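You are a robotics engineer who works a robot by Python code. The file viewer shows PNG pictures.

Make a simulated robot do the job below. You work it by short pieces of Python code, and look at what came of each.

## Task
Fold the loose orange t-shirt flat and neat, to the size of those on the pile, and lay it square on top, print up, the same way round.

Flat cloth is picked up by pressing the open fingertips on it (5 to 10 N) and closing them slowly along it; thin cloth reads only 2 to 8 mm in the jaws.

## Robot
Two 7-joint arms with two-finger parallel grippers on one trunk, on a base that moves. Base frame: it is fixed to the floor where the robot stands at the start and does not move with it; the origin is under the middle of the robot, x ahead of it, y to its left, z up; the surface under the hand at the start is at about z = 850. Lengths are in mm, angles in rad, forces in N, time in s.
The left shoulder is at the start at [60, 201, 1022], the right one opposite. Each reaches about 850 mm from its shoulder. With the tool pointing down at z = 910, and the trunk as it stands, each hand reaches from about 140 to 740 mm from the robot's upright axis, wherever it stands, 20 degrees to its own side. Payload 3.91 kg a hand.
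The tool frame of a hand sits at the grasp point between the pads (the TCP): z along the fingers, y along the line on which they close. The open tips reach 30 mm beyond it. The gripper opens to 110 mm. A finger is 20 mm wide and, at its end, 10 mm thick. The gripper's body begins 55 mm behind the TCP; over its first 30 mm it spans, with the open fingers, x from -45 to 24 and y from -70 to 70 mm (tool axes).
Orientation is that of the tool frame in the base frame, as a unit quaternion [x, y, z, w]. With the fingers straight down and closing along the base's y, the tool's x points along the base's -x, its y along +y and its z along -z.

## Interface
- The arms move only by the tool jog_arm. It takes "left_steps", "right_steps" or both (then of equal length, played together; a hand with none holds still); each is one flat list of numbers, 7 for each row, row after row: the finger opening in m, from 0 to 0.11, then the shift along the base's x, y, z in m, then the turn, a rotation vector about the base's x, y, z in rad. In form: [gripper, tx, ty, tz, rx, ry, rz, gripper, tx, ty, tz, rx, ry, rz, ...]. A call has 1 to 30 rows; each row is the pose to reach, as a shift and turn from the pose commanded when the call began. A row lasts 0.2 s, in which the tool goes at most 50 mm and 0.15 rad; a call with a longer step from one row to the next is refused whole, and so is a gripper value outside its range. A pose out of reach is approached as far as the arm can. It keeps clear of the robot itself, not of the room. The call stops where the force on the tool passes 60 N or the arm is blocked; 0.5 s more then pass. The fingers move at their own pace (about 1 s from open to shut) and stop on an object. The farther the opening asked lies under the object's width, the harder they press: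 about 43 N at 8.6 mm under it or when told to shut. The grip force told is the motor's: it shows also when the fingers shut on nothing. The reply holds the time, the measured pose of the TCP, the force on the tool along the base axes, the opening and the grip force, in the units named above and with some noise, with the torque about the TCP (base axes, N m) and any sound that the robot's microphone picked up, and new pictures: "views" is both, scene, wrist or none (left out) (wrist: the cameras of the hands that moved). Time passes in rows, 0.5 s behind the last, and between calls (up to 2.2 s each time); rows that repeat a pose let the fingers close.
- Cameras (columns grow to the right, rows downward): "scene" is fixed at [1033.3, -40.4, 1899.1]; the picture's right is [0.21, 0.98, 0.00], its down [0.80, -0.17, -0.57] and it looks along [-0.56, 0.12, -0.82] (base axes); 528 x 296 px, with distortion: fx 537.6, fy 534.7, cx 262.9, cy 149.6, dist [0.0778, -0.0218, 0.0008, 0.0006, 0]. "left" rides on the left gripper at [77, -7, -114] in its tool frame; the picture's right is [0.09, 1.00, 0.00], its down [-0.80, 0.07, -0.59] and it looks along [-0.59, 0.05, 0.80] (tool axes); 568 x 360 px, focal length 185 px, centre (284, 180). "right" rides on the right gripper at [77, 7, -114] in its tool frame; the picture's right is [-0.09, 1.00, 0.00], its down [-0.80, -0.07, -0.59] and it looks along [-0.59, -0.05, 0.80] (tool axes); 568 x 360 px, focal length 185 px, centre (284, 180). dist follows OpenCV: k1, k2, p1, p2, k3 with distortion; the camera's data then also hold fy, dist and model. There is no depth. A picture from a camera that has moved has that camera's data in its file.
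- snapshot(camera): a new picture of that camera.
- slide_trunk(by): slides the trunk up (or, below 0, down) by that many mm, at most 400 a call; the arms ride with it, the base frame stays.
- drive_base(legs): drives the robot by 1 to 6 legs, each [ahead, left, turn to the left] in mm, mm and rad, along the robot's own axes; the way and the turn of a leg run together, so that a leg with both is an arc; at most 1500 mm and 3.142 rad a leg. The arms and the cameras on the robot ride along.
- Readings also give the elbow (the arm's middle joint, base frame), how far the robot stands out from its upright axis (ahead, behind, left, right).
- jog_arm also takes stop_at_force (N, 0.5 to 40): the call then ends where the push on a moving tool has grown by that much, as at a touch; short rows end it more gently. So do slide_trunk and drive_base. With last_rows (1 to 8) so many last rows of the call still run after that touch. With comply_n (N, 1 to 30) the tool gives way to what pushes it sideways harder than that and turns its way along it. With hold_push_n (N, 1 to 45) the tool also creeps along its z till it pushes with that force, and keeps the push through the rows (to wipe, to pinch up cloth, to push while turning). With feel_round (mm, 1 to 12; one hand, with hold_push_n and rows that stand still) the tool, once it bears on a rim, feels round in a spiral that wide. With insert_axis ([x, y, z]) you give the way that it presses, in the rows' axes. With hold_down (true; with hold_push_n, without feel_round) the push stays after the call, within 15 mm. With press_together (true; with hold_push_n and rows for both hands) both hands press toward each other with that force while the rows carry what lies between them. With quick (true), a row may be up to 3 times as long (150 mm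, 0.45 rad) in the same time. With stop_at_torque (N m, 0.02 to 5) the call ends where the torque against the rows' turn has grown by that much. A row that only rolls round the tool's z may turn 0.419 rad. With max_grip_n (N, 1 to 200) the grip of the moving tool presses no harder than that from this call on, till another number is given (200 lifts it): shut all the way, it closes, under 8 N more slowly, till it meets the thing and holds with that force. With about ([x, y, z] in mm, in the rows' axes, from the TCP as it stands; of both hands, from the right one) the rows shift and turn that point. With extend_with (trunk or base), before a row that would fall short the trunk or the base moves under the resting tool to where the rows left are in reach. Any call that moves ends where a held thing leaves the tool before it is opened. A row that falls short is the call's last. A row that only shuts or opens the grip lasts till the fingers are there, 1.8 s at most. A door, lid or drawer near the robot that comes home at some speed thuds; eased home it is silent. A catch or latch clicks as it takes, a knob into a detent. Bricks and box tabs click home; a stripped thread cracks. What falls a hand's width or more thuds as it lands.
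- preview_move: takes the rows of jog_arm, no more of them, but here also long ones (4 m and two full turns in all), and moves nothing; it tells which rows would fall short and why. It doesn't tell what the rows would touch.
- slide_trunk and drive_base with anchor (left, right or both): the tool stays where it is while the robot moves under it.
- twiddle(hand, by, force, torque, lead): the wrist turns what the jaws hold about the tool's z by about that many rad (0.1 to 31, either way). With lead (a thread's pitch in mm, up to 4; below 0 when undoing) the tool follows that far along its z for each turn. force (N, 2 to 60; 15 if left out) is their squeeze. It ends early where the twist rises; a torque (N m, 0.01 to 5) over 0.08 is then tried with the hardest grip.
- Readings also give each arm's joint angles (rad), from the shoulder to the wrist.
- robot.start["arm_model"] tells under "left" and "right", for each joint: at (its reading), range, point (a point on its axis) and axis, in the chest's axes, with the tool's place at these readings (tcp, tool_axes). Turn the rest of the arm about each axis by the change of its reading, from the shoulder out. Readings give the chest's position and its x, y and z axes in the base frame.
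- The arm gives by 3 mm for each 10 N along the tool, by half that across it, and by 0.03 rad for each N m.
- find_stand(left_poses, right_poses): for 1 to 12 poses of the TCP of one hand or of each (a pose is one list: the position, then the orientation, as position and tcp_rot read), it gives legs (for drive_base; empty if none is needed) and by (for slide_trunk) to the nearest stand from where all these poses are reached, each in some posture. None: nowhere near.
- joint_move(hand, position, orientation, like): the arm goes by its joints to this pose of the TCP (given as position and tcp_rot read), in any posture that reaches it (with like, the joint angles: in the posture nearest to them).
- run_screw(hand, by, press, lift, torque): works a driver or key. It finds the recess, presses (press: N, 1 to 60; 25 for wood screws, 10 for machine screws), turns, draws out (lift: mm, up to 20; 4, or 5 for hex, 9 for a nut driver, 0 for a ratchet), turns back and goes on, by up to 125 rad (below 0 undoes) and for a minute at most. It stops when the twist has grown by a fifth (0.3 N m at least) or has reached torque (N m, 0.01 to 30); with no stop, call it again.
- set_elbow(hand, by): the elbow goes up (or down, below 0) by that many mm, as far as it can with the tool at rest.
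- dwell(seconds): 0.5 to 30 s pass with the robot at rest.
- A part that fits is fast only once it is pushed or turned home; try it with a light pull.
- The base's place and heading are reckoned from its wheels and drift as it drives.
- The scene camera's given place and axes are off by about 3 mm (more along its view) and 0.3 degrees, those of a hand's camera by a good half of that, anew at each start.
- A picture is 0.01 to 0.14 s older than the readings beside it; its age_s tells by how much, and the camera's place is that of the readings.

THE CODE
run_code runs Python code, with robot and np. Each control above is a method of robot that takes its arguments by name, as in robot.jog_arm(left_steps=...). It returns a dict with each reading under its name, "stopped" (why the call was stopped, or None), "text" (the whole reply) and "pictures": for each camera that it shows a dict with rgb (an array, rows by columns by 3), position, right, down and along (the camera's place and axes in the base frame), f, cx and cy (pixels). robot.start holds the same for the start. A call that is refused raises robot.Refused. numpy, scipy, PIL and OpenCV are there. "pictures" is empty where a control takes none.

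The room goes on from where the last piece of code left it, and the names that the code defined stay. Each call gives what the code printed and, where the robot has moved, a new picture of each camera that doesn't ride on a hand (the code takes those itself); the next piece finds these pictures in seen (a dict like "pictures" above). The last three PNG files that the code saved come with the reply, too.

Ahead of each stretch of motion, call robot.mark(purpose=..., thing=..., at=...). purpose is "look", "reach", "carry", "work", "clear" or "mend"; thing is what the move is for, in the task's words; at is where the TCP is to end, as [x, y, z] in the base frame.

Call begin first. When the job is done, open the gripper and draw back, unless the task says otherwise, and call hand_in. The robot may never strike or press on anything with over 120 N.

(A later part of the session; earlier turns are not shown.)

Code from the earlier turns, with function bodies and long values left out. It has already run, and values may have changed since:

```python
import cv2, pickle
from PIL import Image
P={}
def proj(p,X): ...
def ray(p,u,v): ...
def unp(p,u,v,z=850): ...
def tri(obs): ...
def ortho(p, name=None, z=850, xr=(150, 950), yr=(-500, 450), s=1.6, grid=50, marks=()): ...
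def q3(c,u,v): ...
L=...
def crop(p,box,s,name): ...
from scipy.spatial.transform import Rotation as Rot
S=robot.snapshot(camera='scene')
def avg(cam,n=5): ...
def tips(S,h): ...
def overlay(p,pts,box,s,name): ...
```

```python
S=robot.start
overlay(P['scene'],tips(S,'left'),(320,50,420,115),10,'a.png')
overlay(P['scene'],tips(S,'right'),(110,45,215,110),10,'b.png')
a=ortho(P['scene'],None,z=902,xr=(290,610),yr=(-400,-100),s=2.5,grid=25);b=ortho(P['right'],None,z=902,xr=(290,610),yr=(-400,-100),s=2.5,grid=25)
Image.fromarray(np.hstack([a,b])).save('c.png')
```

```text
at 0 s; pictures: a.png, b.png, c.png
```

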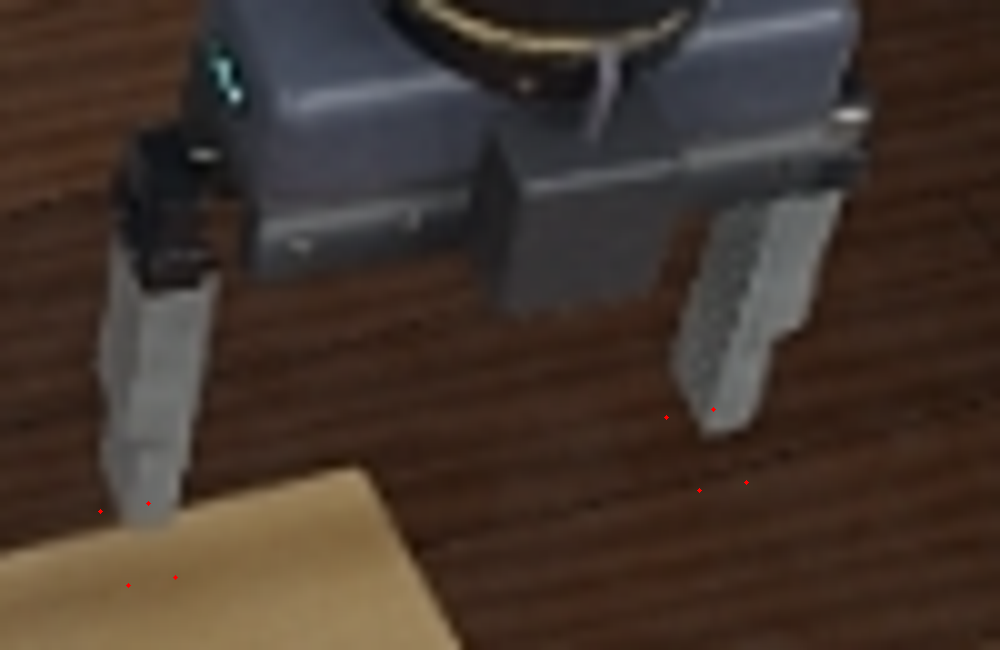

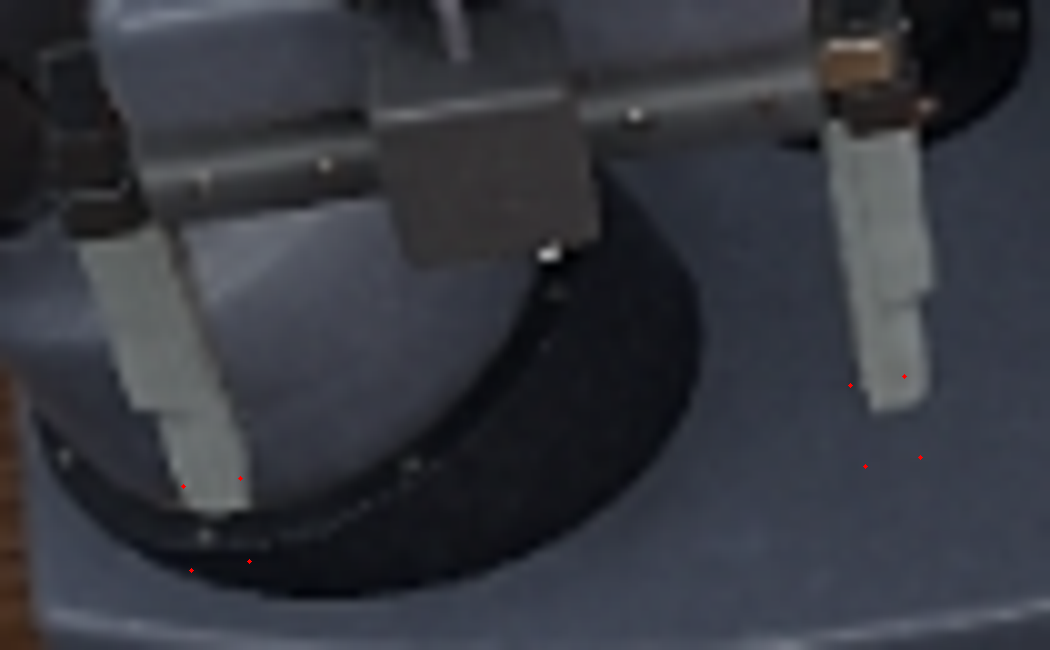

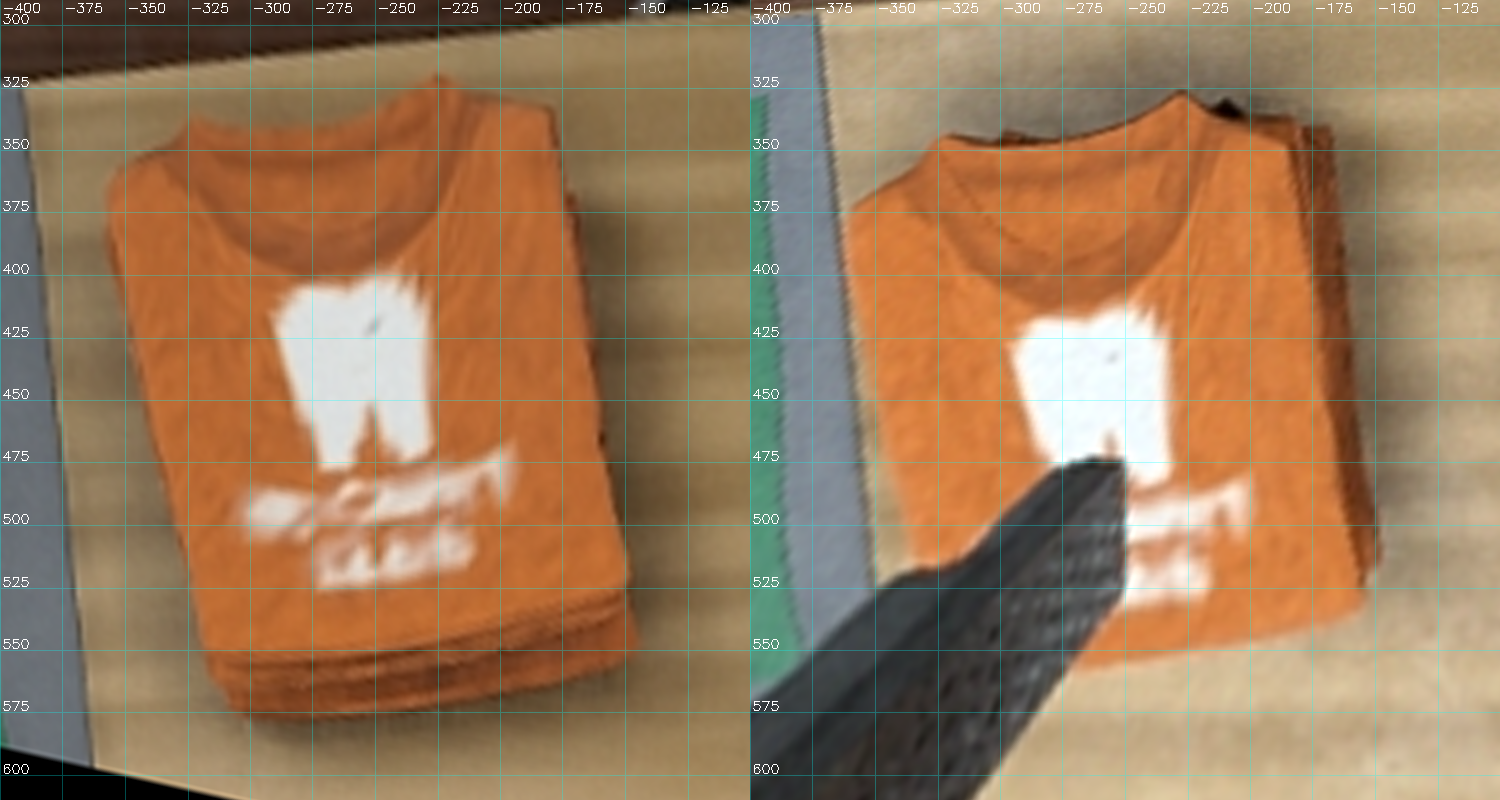

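```python
from scipy.optimize import least_squares
def corr(p,c):
    # c: rotvec and shift in the camera's own axes
    B=np.stack([p['right'],p['down'],p['along']],1)
    B2=B@Rot.from_rotvec(c[:3]).as_matrix()
    q=dict(p); q['right'],q['down'],q['along']=B2.T; q['position']=p['position']+B@c[3:6]; return q
cams=['scene','left','right']
keys=['hem','colN','colF','slv','slv2','pit','pc1','pc2','tabcorner','green','pilecorner']
X0=np.array([tri([q3(*a) for a in L[k]])[0] for k in keys])
def tp(S,h,s,x=-5):
    R=Rot.from_quat(S[h+'_tcp_rot']).as_matrix(); return np.array(S[h+'_position'])+R@np.array([x,s*(S[h+'_finger_gap']/2+5),30])
known=[(tp(S,'left',-1),(320+152/10-.5,50+527/10-.5)),(tp(S,'left',1),(320+727/10-.5,50+435/10-.5)),(tp(S,'right',-1),(110+220/10-.5,45+514/10-.5)),(tp(S,'right',1),(110+896/10-.5,45+411/10-.5))]
def res(v):
    C={c:v[6*i:6*i+6] for i,c in enumerate(cams)}; X=v[18:].reshape(-1,3); r=[]
    Q={c:corr(P[c],C[c]) for c in cams}
    for k,x in zip(keys,X):
        for a in L[k]:
            _,u,w=q3(*a); r+=list((proj(Q[a[0]],x)-[u,w])/0.7)
        if k in keys[:6]: r.append((x[2]-853)/4)
    for x,uv in known: r+=list((proj(Q['scene'],x)-uv)/[0.6,1.2])
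    for c,k in zip(cams,[1,.6,.6]): r+=list(C[c][:3]/(0.0052*k))+list(C[c][3:]/(np.array([3,3,5])*k))
    return np.array(r)
sol=least_squares(res,np.r_[np.zeros(18),X0.ravel()],x_scale=np.r_[np.tile([.005]*3+[3]*3,3),np.ones(X0.size)*3])
CC={c:sol.x[6*i:6*i+6] for i,c in enumerate(cams)}
for c in cams: print(c,np.degrees(CC[c][:3]).round(2),CC[c][3:].round(1))
XL=dict(zip(keys,sol.x[18:].reshape(-1,3)))
for k in keys: print(k,XL[k].round(1))
print(sol.cost,np.abs(sol.fun).max())
```

```text
scene [-0.35 -0.05 -0.09] [-0.3  0.4  1.9]
left [ 0.12 -0.14 -0.06] [-1.3 -1.5 -2.5]
right [-0.03  0.12  0.18] [ 1.7  0.9 -3.5]
hem [416.3 -92.6 851.6]
colN [481.9 364.5 852.7]
colF [590.8 374.5 851.8]
slv [289.2 233.4 854.8]
slv2 [353.6 149.7 854.2]
pit [388.2 167.7 851.6]
pc1 [ 326.8 -226.8  895.9]
pc2 [ 344.9 -325.5  893.4]
tabcorner [ 294.9 -410.8  848.5]
green [ 332.2 -431.3  851.4]
pilecorner [ 531.8 -152.1  901.6]
11.603569367639889 1.391418138416449
at 0 s; pictures: none, as the robot has not moved
```

```python
def snap(c,n=1):
    return corr(avg(c,n),CC[c])
Q={c:corr(P[c],CC[c]) for c in cams}
ea=(XL['pit']-XL['hem'])[:2]; ea/=np.linalg.norm(ea)
el=np.array([ea[1],-ea[0]])
cm=(XL['colN']+XL['colF'])[:2]/2
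hw=(cm-XL['hem'][:2])@el
O=XL['hem'][:2]+hw*el
print(np.degrees(np.arctan2(el[1],el[0])),np.degrees(np.arctan2(*(XL['colF']-XL['colN'])[[1,0]])),hw,O)
def W(a,l,z=850): return np.r_[O+a*ea+l*el,z]
def AL(X): d=np.asarray(X)[...,:2]-O; return np.stack([d@ea,d@el],-1)
for k in keys[:6]: print(k,AL(XL[k]).round(1))
def sview(p,name=None,z=852,ar=(-50,520),lr=(-300,300),s=1.8,grid=25,marks=()):
    A,Lg=np.meshgrid(np.arange(ar[0],ar[1],1/s),np.arange(lr[0],lr[1],1/s))
    Wd=np.concatenate([O+A[...,None]*ea+Lg[...,None]*el,np.full(A.shape+(1,),z)],-1)
    uv=proj(p,Wd).astype(np.float32)
    im=cv2.remap(p['rgb'],uv[...,0],uv[...,1],cv2.INTER_CUBIC).copy()
    if grid:
        ov=im.copy()
        for l in range(int(np.ceil(lr[0]/grid)*grid),int(lr[1]),grid):
            r=int(round((l-lr[0])*s)); cv2.line(ov,(0,r),(im.shape[1],r),(0,255,255),1)
        for a in range(int(np.ceil(ar[0]/grid)*grid),int(ar[1]),grid):
            c=int(round((a-ar[0])*s)); cv2.line(ov,(c,0),(c,im.shape[0]),(0,255,255),1)
        im=cv2.addWeighted(im,0.8,ov,0.2,0)
        for l in range(int(np.ceil(lr[0]/50)*50),int(lr[1]),50): cv2.putText(im,str(l),(2,int((l-lr[0])*s)-2),0,0.45,(255,255,255),1)
        for a in range(int(np.ceil(ar[0]/50)*50),int(ar[1]),50): cv2.putText(im,str(a),(int((a-ar[0])*s)+2,12),0,0.45,(255,255,255),1)
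    for m in marks: cv2.circle(im,(int(round((m[0]-ar[0])*s)),int(round((m[1]-lr[0])*s))),4,(0,0,255),1)
    if name: Image.fromarray(im).save(name)
    return im
sview(Q['scene'],'a.png')
TH=np.arctan2(el[1],el[0])
R0=Rot.from_quat([0,1,0,0])
def ori(yaw=0,tilt=0,roll=0):
    # yaw (deg, from the shirt's lateral axis); tilt>0: fingers point to the yawed +x; roll>0: fingers point to the yawed +y
    return Rot.from_euler('z',TH+np.radians(yaw))*Rot.from_euler('y',-np.radians(tilt))*Rot.from_euler('x',np.radians(roll))*R0
def tcp(tip,R): return np.asarray(tip,float)-R.apply([0,0,30])
cur={h:(np.array(S[h+'_position']),Rot.from_quat(S[h+'_tcp_rot'])) for h in('left','right')}
def rows(h,poses):
    p0,r0=cur[h]; out=[]
    for g,p,R in poses: out+=[g/1000]+list((np.asarray(p)-p0)/1000)+list((R*r0.inv()).as_rotvec())
    return [float(x) for x in out]
for t in (0,15,25,35):
    R=ori(0,t)
    print(t,robot.preview_move(left_steps=rows('left',[(45,tcp(W(324,230),R),R)]))['text'])
    print(t,robot.preview_move(right_steps=rows('right',[(45,tcp(W(35,153),R),R)]))['text'])
print(W(324,230),W(35,153),W(324,-230),W(35,-153))
```

```text
6.150837743165656 5.246358519625337 168.91766615654663 [584.24052057 -74.55007899]
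hem [  -0.  -168.9]
colN [447.4 -54.7]
colF [445.7  54.7]
slv [ 337.8 -260.3]
slv2 [ 247.7 -205.3]
pit [ 261.8 -168.9]
0 left hand would fall short: row 1 (row 1: joint 4 at its end (1 is at the shoulder); short by 90.0 mm and 0.035 rad; no clear posture reaches the last pose from here; it does with the base 200.0 mm ahead and 0.0 to the left; with extend_with the robot looks for a place from which the rows are in reach)
0 right hand would fall short: row 1 (row 1: joint 4 at its end (1 is at the shoulder); short by 69.0 mm and 0.017 rad; no clear posture reaches the last pose from here; it does with the base 100.0 mm ahead and 0.0 to the left; it does with the tool turned by [0.052, -0.524, 0.0] rad about the base axes; with extend_with the robot looks for a place from which the rows are in reach)
15 left hand would fall short: row 1 (row 1: joint 4 at its end (1 is at the shoulder); short by 14.0 mm and 0.0 rad; no clear posture reaches the last pose from here; it does with the base 100.0 mm ahead and 0.0 to the left; it does with the tool turned by [0.401, -0.332, 0.105] rad about the base axes; with extend_with the robot looks for a place from which the rows are in reach)
15 every row is in reach
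25 every row is in reach
25 every row is in reach
35 every row is in reach
35 every row is in reach
[778.20107332 272.22838628 850.        ] [732.60962008 -23.35818207 850.        ] [320.8491709  222.94109218 850.        ] [428.37118065 -56.14494728 850.        ]
at 0 s; pictures: scene, a.png
```

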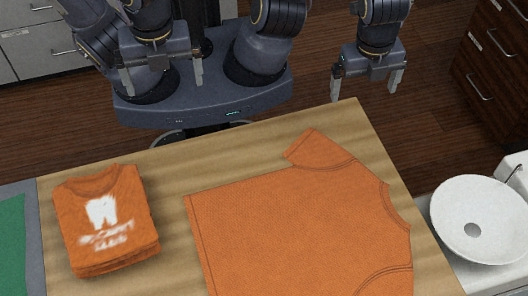

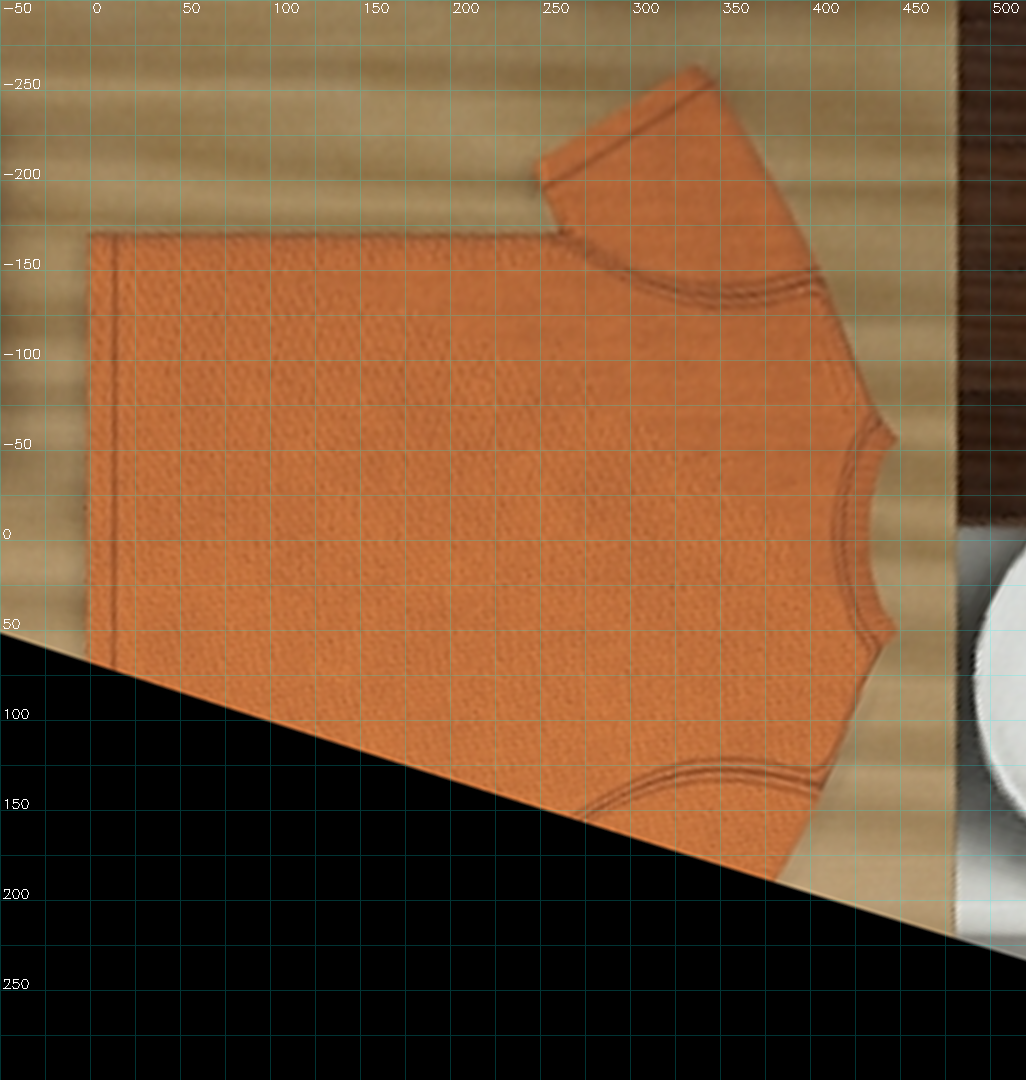

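```python
from scipy.spatial.transform import Slerp
O=O-3*el
last=robot.start
def upd(r,show=True):
    global last
    last=r
    for h in('left','right'):
        if h+'_position' in r: cur[h]=(np.array(r[h+'_position']),Rot.from_quat(r[h+'_tcp_rot']))
    if show:
        print('t',r.get('clock'),'stopped',r['stopped'])
        for h in('left','right'):
            t=tip(h); print(' ',h,'tip',t.round(1),'AL',AL(t).round(1),'F',r.get(h+'_contact_force'),'gap',r.get(h+'_finger_gap'),'grip',r.get(h+'_grasp_force'))
    return r
def tip(h): p,R=cur[h]; return p+R.apply([0,0,30])
def ease(n):
    t=np.arange(1,n+1)/n; return 0.5*t+0.5*(1-np.cos(np.pi*t))/2 if n<4 else 0.25*t+0.75*(1-np.cos(np.pi*t))/2
def bez(pts,s):
    pts=[np.asarray(p,float) for p in pts]
    while len(pts)>1: pts=[(1-s)*a+s*b for a,b in zip(pts,pts[1:])]
    return pts[0]
def path(h,ctrl,R1,g,n,g0=None):
    sl=Slerp([0,1],Rot.concatenate([cur[h][1],R1])); out=[]; t0=tip(h)
    for s in ease(n):
        s=min(s,1.); R=sl(s); out.append((g if g0 is None else g0+(g-g0)*s,tcp(bez([t0]+list(ctrl),s),R),R))
    return out
def chk(h,ps):
    p,R=cur[h]; m=[0,0]
    for g,q,R2 in ps:
        m=[max(m[0],np.linalg.norm(q-p)),max(m[1],(R2*R.inv()).magnitude())]; p,R=q,R2
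    return np.round(m,3)
def args(L_=None,R_=None):
    a={}
    if L_: a['left_steps']=rows('left',L_)
    if R_: a['right_steps']=rows('right',R_)
    return a
def pv(L_=None,R_=None):
    print([chk(h,p) for h,p in(('left',L_),('right',R_)) if p],robot.preview_move(**args(L_,R_))['text'])
def go(L_=None,R_=None,**k): return upd(robot.jog_arm(**args(L_,R_),**k))
def save(p,name,s=2.5,box=None):
    im=Image.fromarray(p['rgb'])
    if box: im=im.crop(box)
    im.resize((int(im.width*s),int(im.height*s)),Image.LANCZOS).save(name)
def wrists(name='w.png',box=(134,40,434,230),s=2.7):
    ims=[]
    for c in('right','left'):
        Q[c]=snap(c,2); im=Image.fromarray(Q[c]['rgb']).crop(box); ims.append(np.array(im.resize((int(im.width*s),int(im.height*s)),Image.LANCZOS)))
    Image.fromarray(np.hstack(ims)).save(name)
R1=ori(0,18)
tl=W(321,-227,868); tr=W(31,-155,868)
Lp=path('left',[tl+[0,0,70],tl],R1,42,10); Rp=path('right',[tr+[0,0,90],tr],R1,42,10)
pv(Lp,Rp)
```

```text
[array([33.192,  0.047]), array([45.043,  0.047])] every row is in reach
at 0 s; pictures: scene
```

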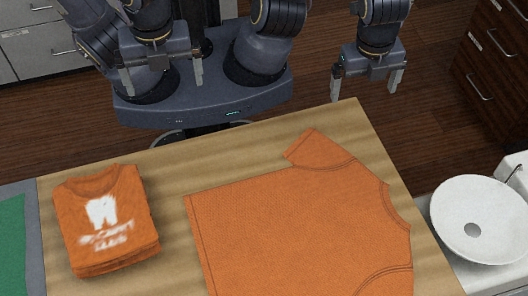

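```python
robot.mark(purpose='reach',thing='near sleeve and hem corner of the loose t-shirt',at=[float(x) for x in tcp(W(321,-227,852),R1)])
r=go(Lp,Rp)
wrists('w.png')
Image.fromarray(np.hstack([sview(Q['right'],ar=(-40,110),lr=(-230,-80),s=5,marks=[AL(tip('right'))]),sview(Q['left'],ar=(240,390),lr=(-290,-140),s=5,marks=[AL(tip('left'))])])).save('a.png')
```

```text
t 3.2 stopped None
  left tip [320.6 219.6 868.6] AL [ 320.7 -227.6] F [-0.5, 0.0, -0.1] gap 41.8 grip 0.1
  right tip [423.3 -61.7 868.4] AL [  30.  -155.7] F [0.5, 0.0, 0.2] gap 41.8 grip 0.1
at 3 s; pictures: scene, w.png, a.png
```

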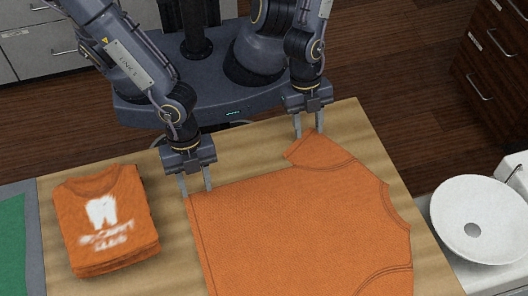

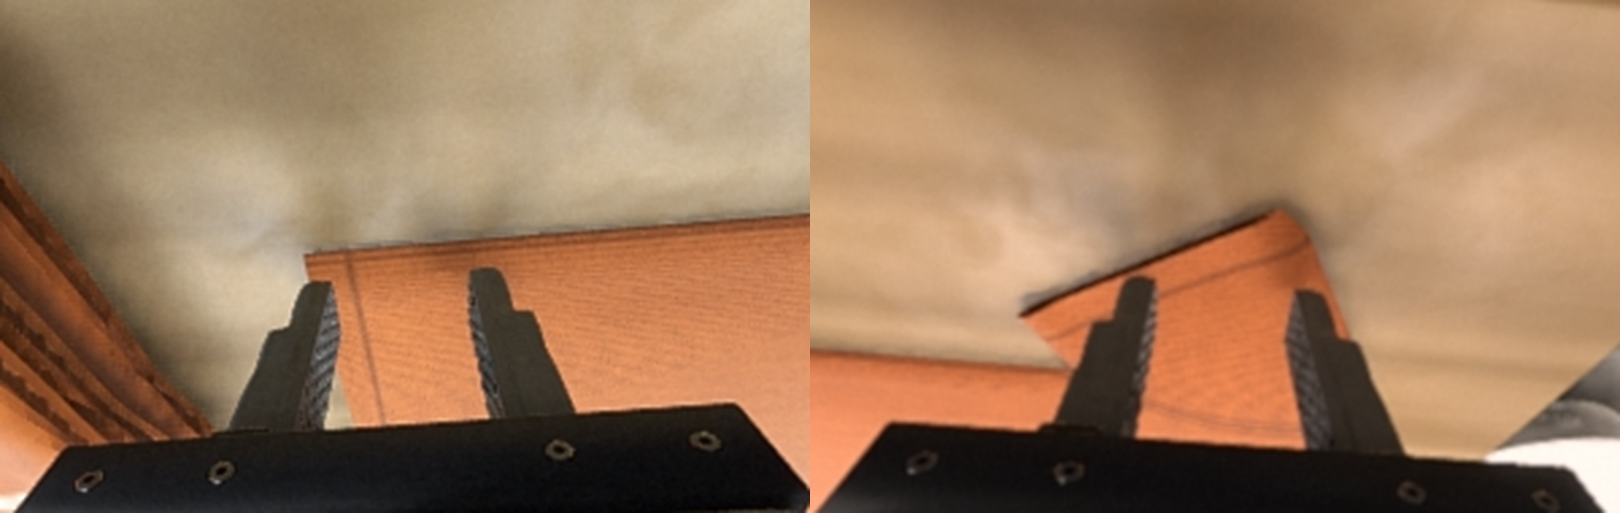

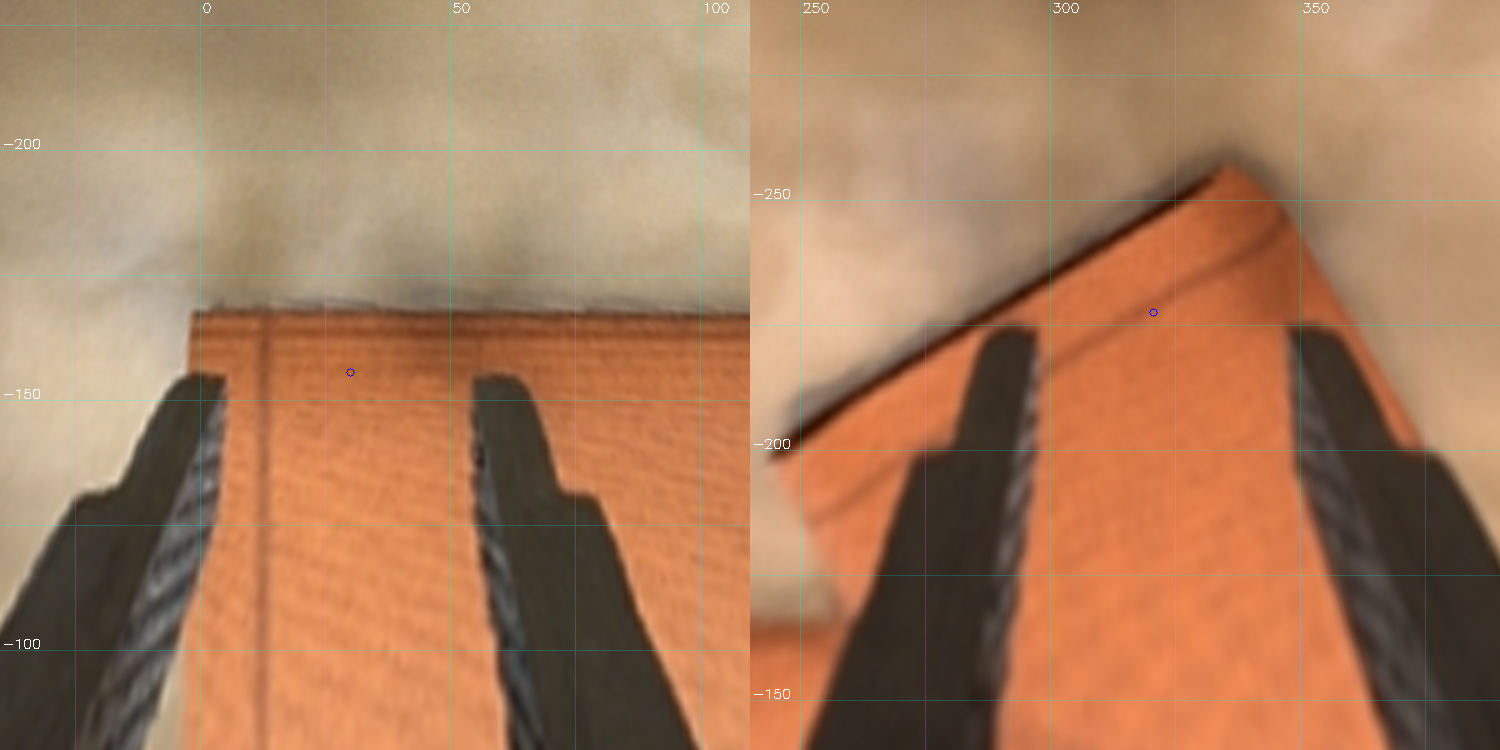

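```python
EA=np.r_[ea,0];EL=np.r_[el,0];EZ=np.array([0,0,1.])
def shift(h,ds,gs):
    p,R=cur[h]; return [(g,p+d,R) for d,g in zip(ds,gs)]
ds=[np.array(-4*EL-9*EZ)*min(1,(i+1)/2) for i in range(6)]
r=go(shift('left',ds,[42]*6),shift('right',ds,[42]*6),hold_push_n=7)
print(r['text'])
wrists('w.png')
```

```text
t 4.7 stopped None
  left tip [318.  219.  854.3] AL [ 320.4 -230.3] F [-0.6, -0.2, 6.0] gap 41.8 grip 0.2
  right tip [421.2 -61.1 853.4] AL [  30.8 -157.6] F [-1.3, -1.5, 7.9] gap 41.8 grip 0.0
clock: 4.7
left_position: [308.8, 217.9, 882.8]
left_tcp_rot: [-0.053, 0.986, 0.01, 0.156]
left_contact_force: [-0.6, -0.2, 6.0]
left_mean force: [-0.39, -0.13, 4.99]
left_ft_torque: [0.15, 0.09, 0.04]
left_finger_gap: 41.8
left_grasp_force: 0.2
left_joint angles: [-0.035, 0.136, 0.024, 2.541, -1.222, 0.417, 1.239]
left_elbow: [106.0, 315.0, 1337.0]
right_position: [411.9, -62.1, 881.9]
right_tcp_rot: [-0.054, 0.986, 0.008, 0.158]
right_contact_force: [-1.3, -1.5, 7.9]
right_mean force: [-0.44, -0.84, 4.38]
right_ft_torque: [-0.02, 0.05, 0.0]
right_finger_gap: 41.8
right_grasp_force: 0.0
right_joint angles: [-0.543, 0.569, -0.098, 2.11, -0.901, 0.471, 1.115]
right_elbow: [216.0, -211.0, 1322.0]
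left joints allow a turn about the tool's z of: [4.189, -1.745]
right joints allow a turn about the tool's z of: [3.665, -4.363]
trunk travel left (down, up): [-466.0, 124.0]
robot x, y, heading: [3.5, -0.2, -0.001]
stands out: [440.0, 290.0, 380.0, 300.0]
chest position: [0.5, 0.2, 1021.8]
chest axes: [[1.0, 0.0, -0.0005], [0.0, 1.0, -0.0002], [0.0005, 0.0002, 1.0]]
at 7 s; pictures: scene, w.png
```

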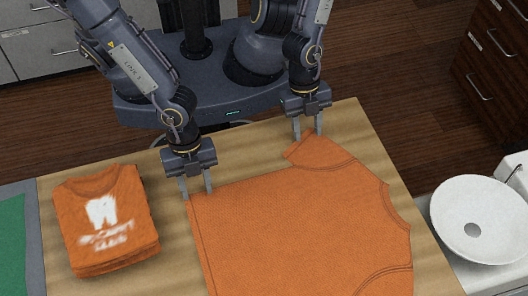

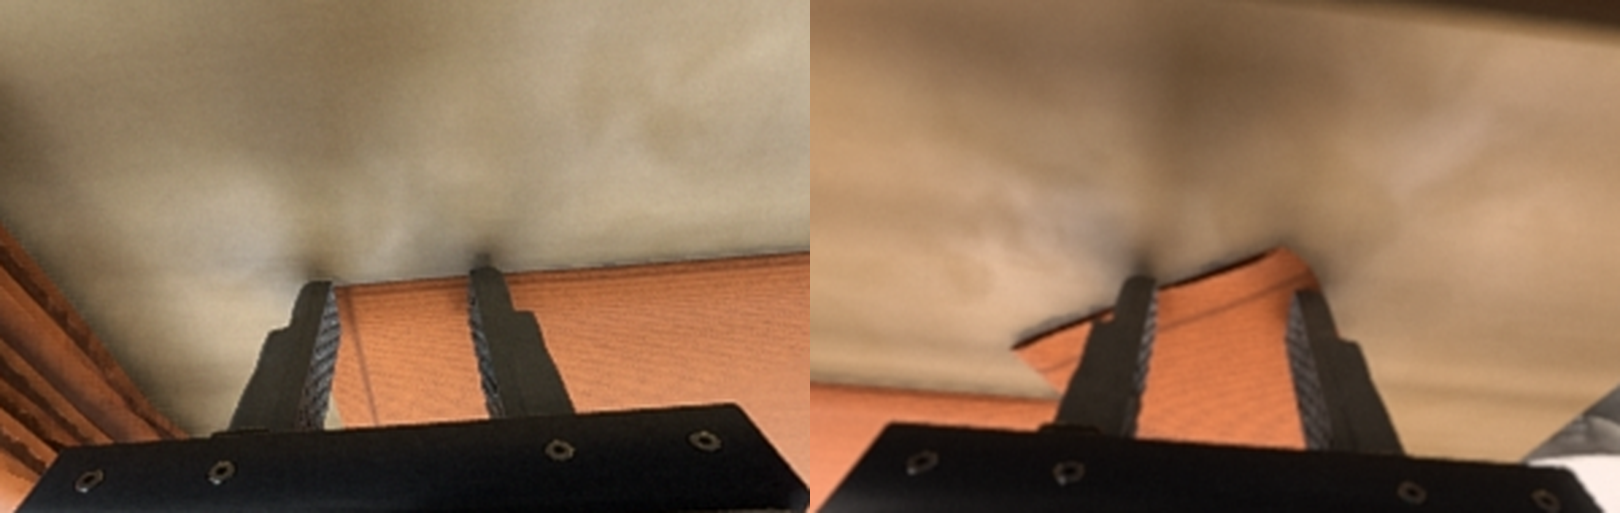

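```python
gs=[36,30,24,18,12,6,0,0,0,0]
fr=[0,.1,.27,.45,.62,.8,.95,1,1,1]
r=go(shift('left',[-4*f*EA+1.5*EL*min(1,3*f) for f in fr],gs),shift('right',[13*f*EA for f in fr],gs),hold_push_n=7)
wrists('w.png'); Q['scene']=snap('scene',3); save(Q['scene'],'a.png',3)
```

```text
t 10.9 stopped None
  left tip [320.6 215.6 854.3] AL [ 316.7 -228. ] F [0.9, 2.2, 8.5] gap 3.1 grip 42.9
  right tip [421.1 -49.2 853.4] AL [  42.7 -156.5] F [0.3, -2.0, 7.6] gap 2.7 grip 43.0
at 11 s; pictures: scene, w.png, a.png
```

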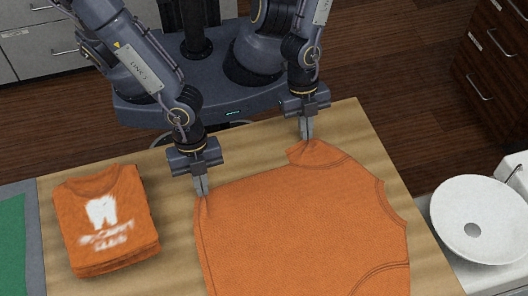

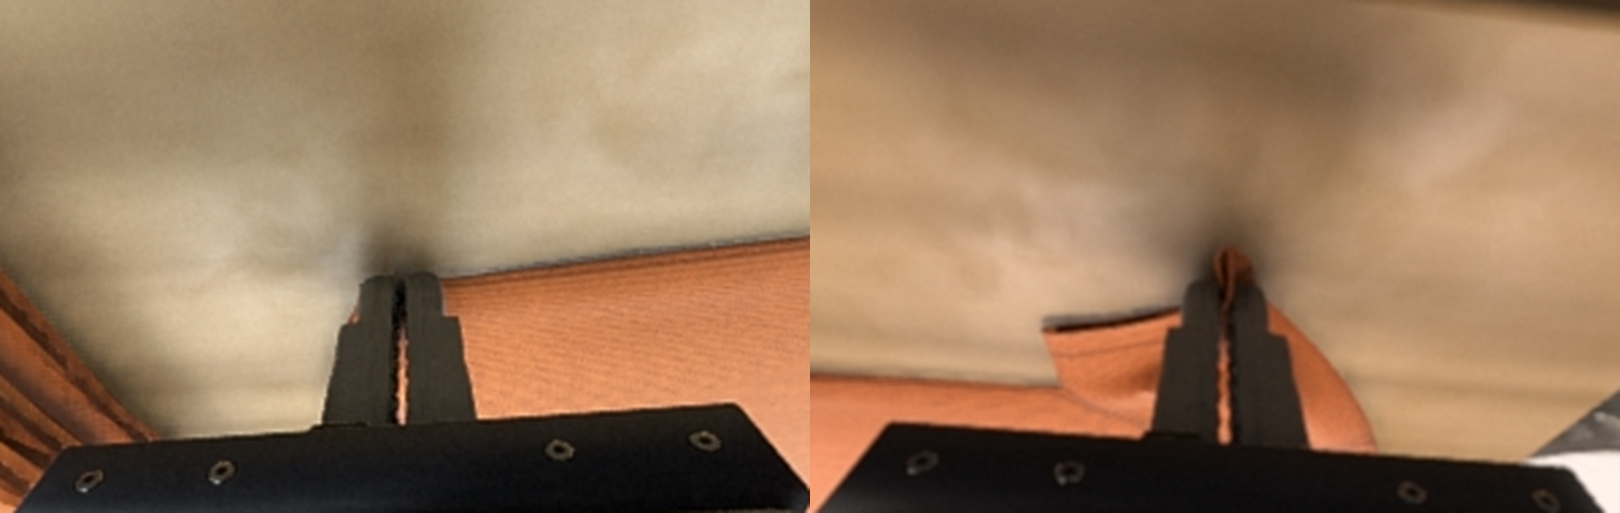

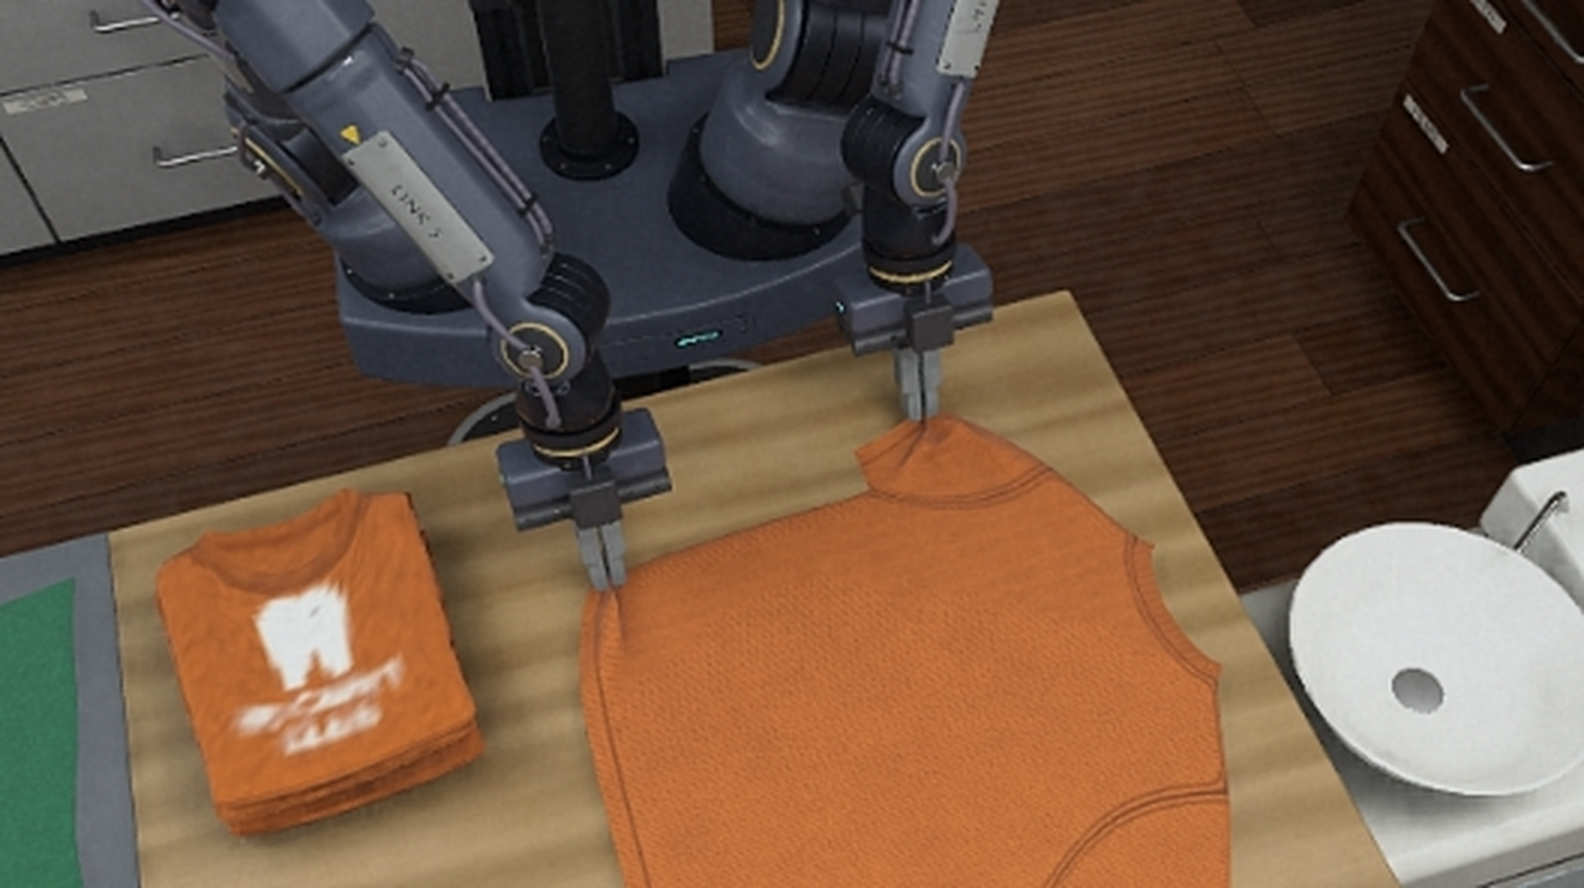

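```python
Q['scene']=snap('scene',4)
sview(Q['scene'],'a.png',marks=[AL(tip('left')),AL(tip('right'))])
print(tip('left'),tip('right'),last['clock'])
```

```text
[320.60976552 215.60287038 854.30646795] [421.10948854 -49.17071386 853.36367669] 10.9
at 11 s; pictures: a.png
```

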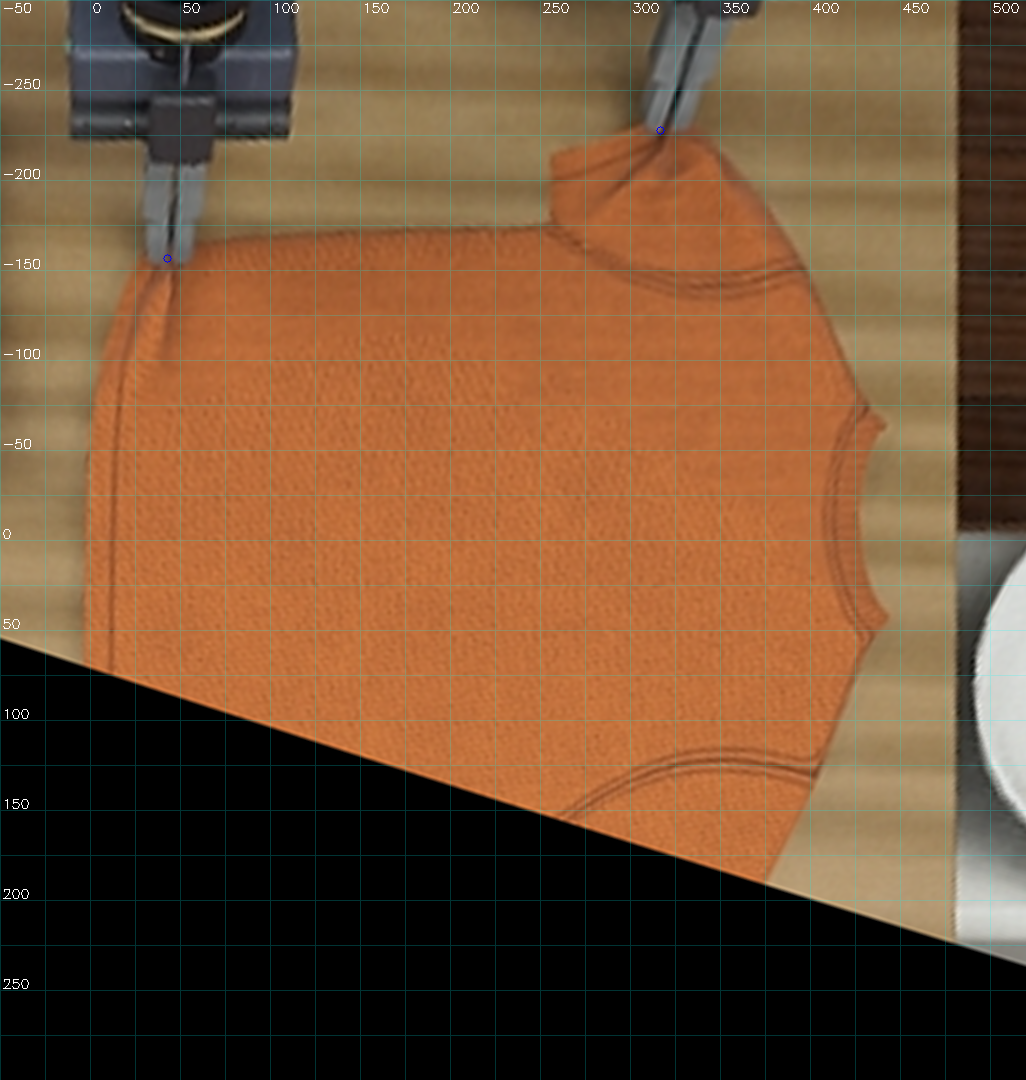

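```python
def arc(h,l1,z1,H,t0,t1,ss,a1=None,g=0,yaw=0):
    t=tip(h); a0,l0=AL(t); a1=a0 if a1 is None else a1; out=[]
    for s in ss:
        ph=np.pi*s; f=(1-np.cos(ph))/2
        R=ori(yaw,t0+(t1-t0)*s)
        out.append((g,tcp(W(a0+(a1-a0)*f,l0+(l1-l0)*f,t[2]+(z1-t[2])*f+H*np.sin(ph)),R),R))
    return out
ss=ease(20)
LA=arc('left',28,868,108,18,-25,ss,a1=319); RA=arc('right',-28,866,54,18,-25,ss,a1=41)
pv(LA,RA)
robot.mark(purpose='work',thing='fold the near side of the t-shirt in',at=[float(x) for x in LA[-1][1]])
r=go(LA[:14],RA[:14])
wrists('w.png'); Q['scene']=snap('scene',3); save(Q['scene'],'a.png',3)
```

```text
[array([30.269,  0.053]), array([16.071,  0.053])] every row is in reach
t 14.3 stopped None
  left tip [543.5 241.7 935.5] AL [318.7  -3.6] F [0.4, 0.1, 0.5] gap 3.1 grip 43.1
  right tip [532.7 -38.  897.3] AL [ 41.8 -44.3] F [-0.1, 0.2, 0.1] gap 2.7 grip 43.2
at 14 s; pictures: scene, w.png, a.png
```

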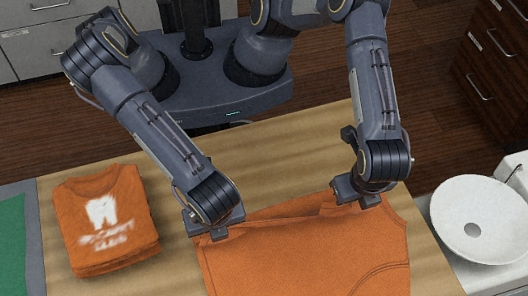

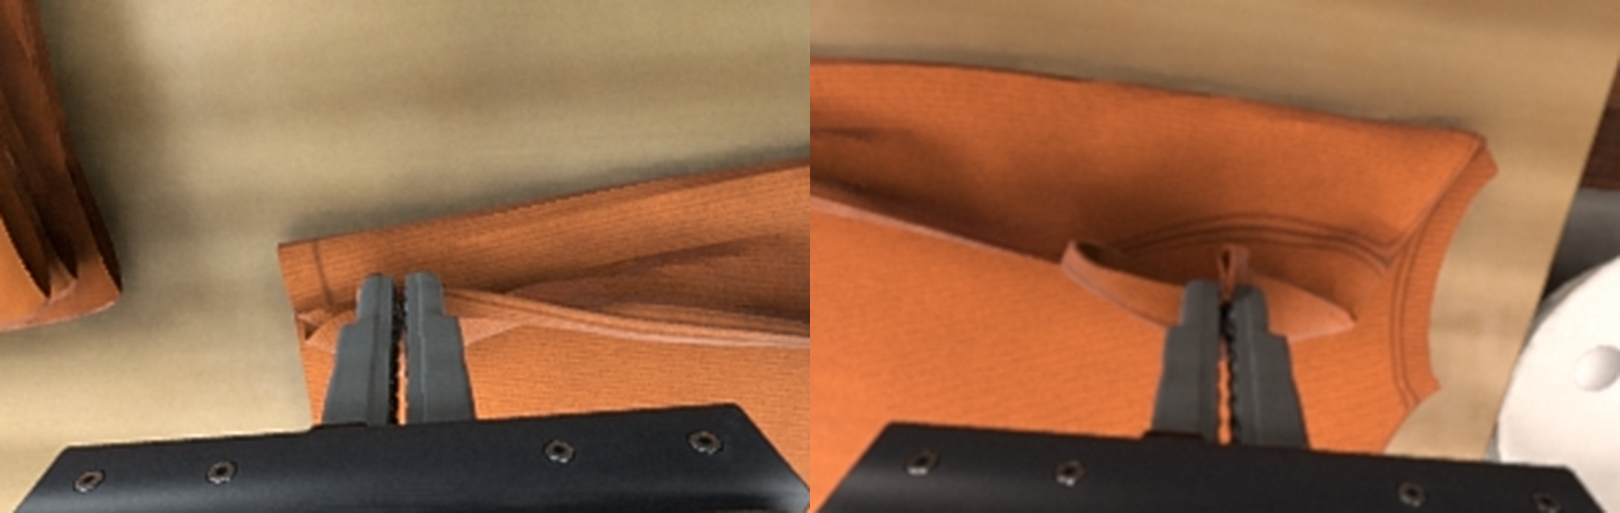

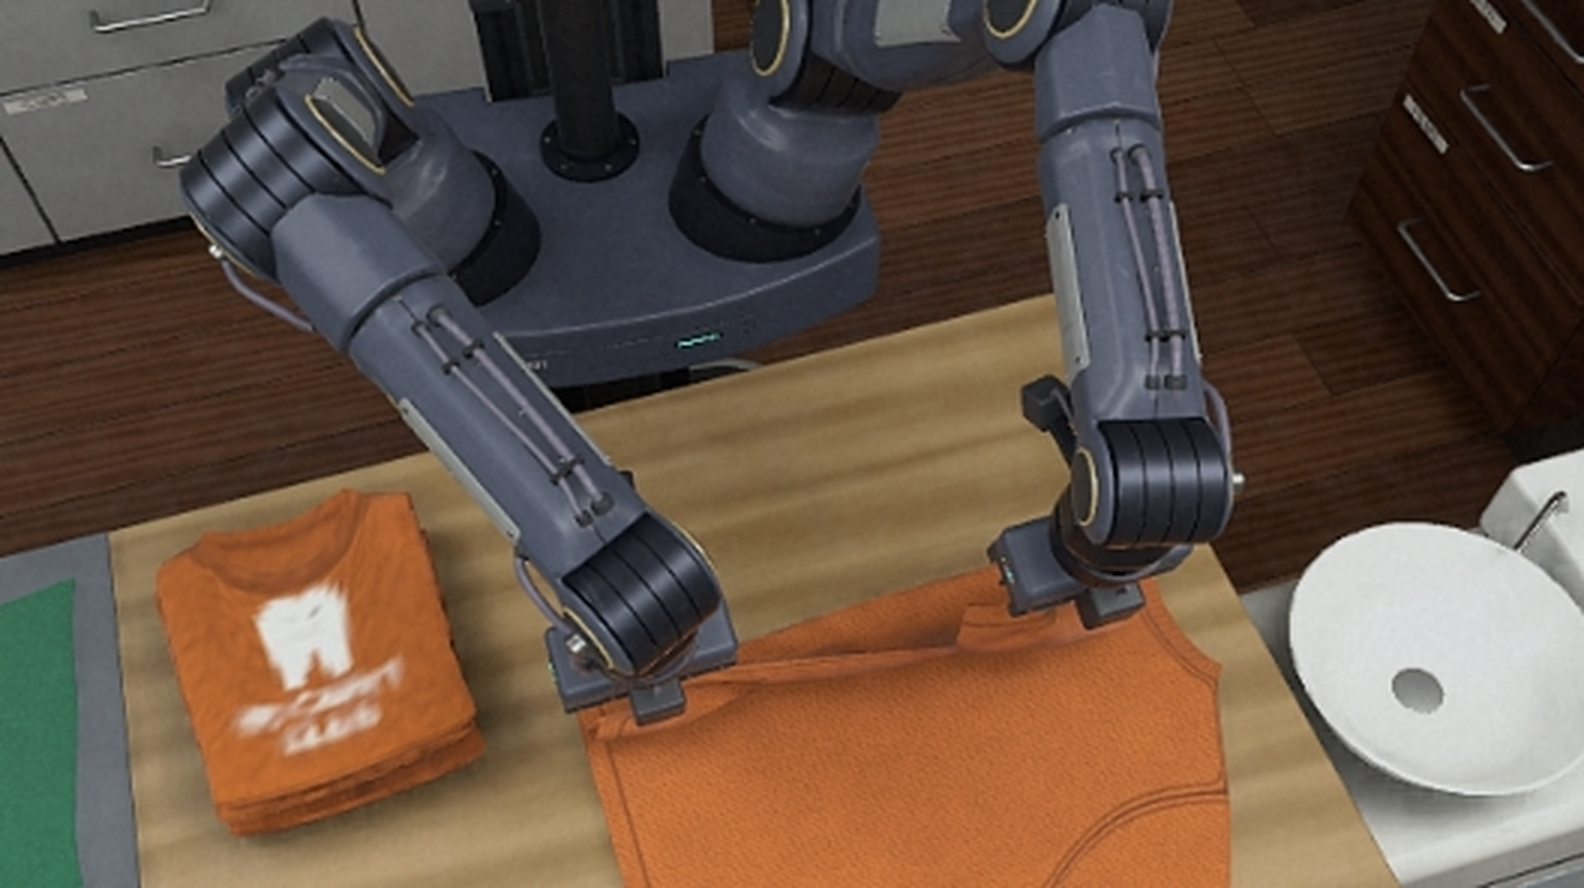

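```python
print(last['clock'],AL(tip('left')),AL(tip('right')))
ims=[sview(Q[c],z=856,ar=(-30,480),lr=(-150,60),s=2.4) for c in('scene','left','right')]
Image.fromarray(np.vstack(ims)).save('a.png')
```

```text
14.3 [318.74205839  -3.59106824] [ 41.84078796 -44.3319753 ]
at 14 s; pictures: a.png
```

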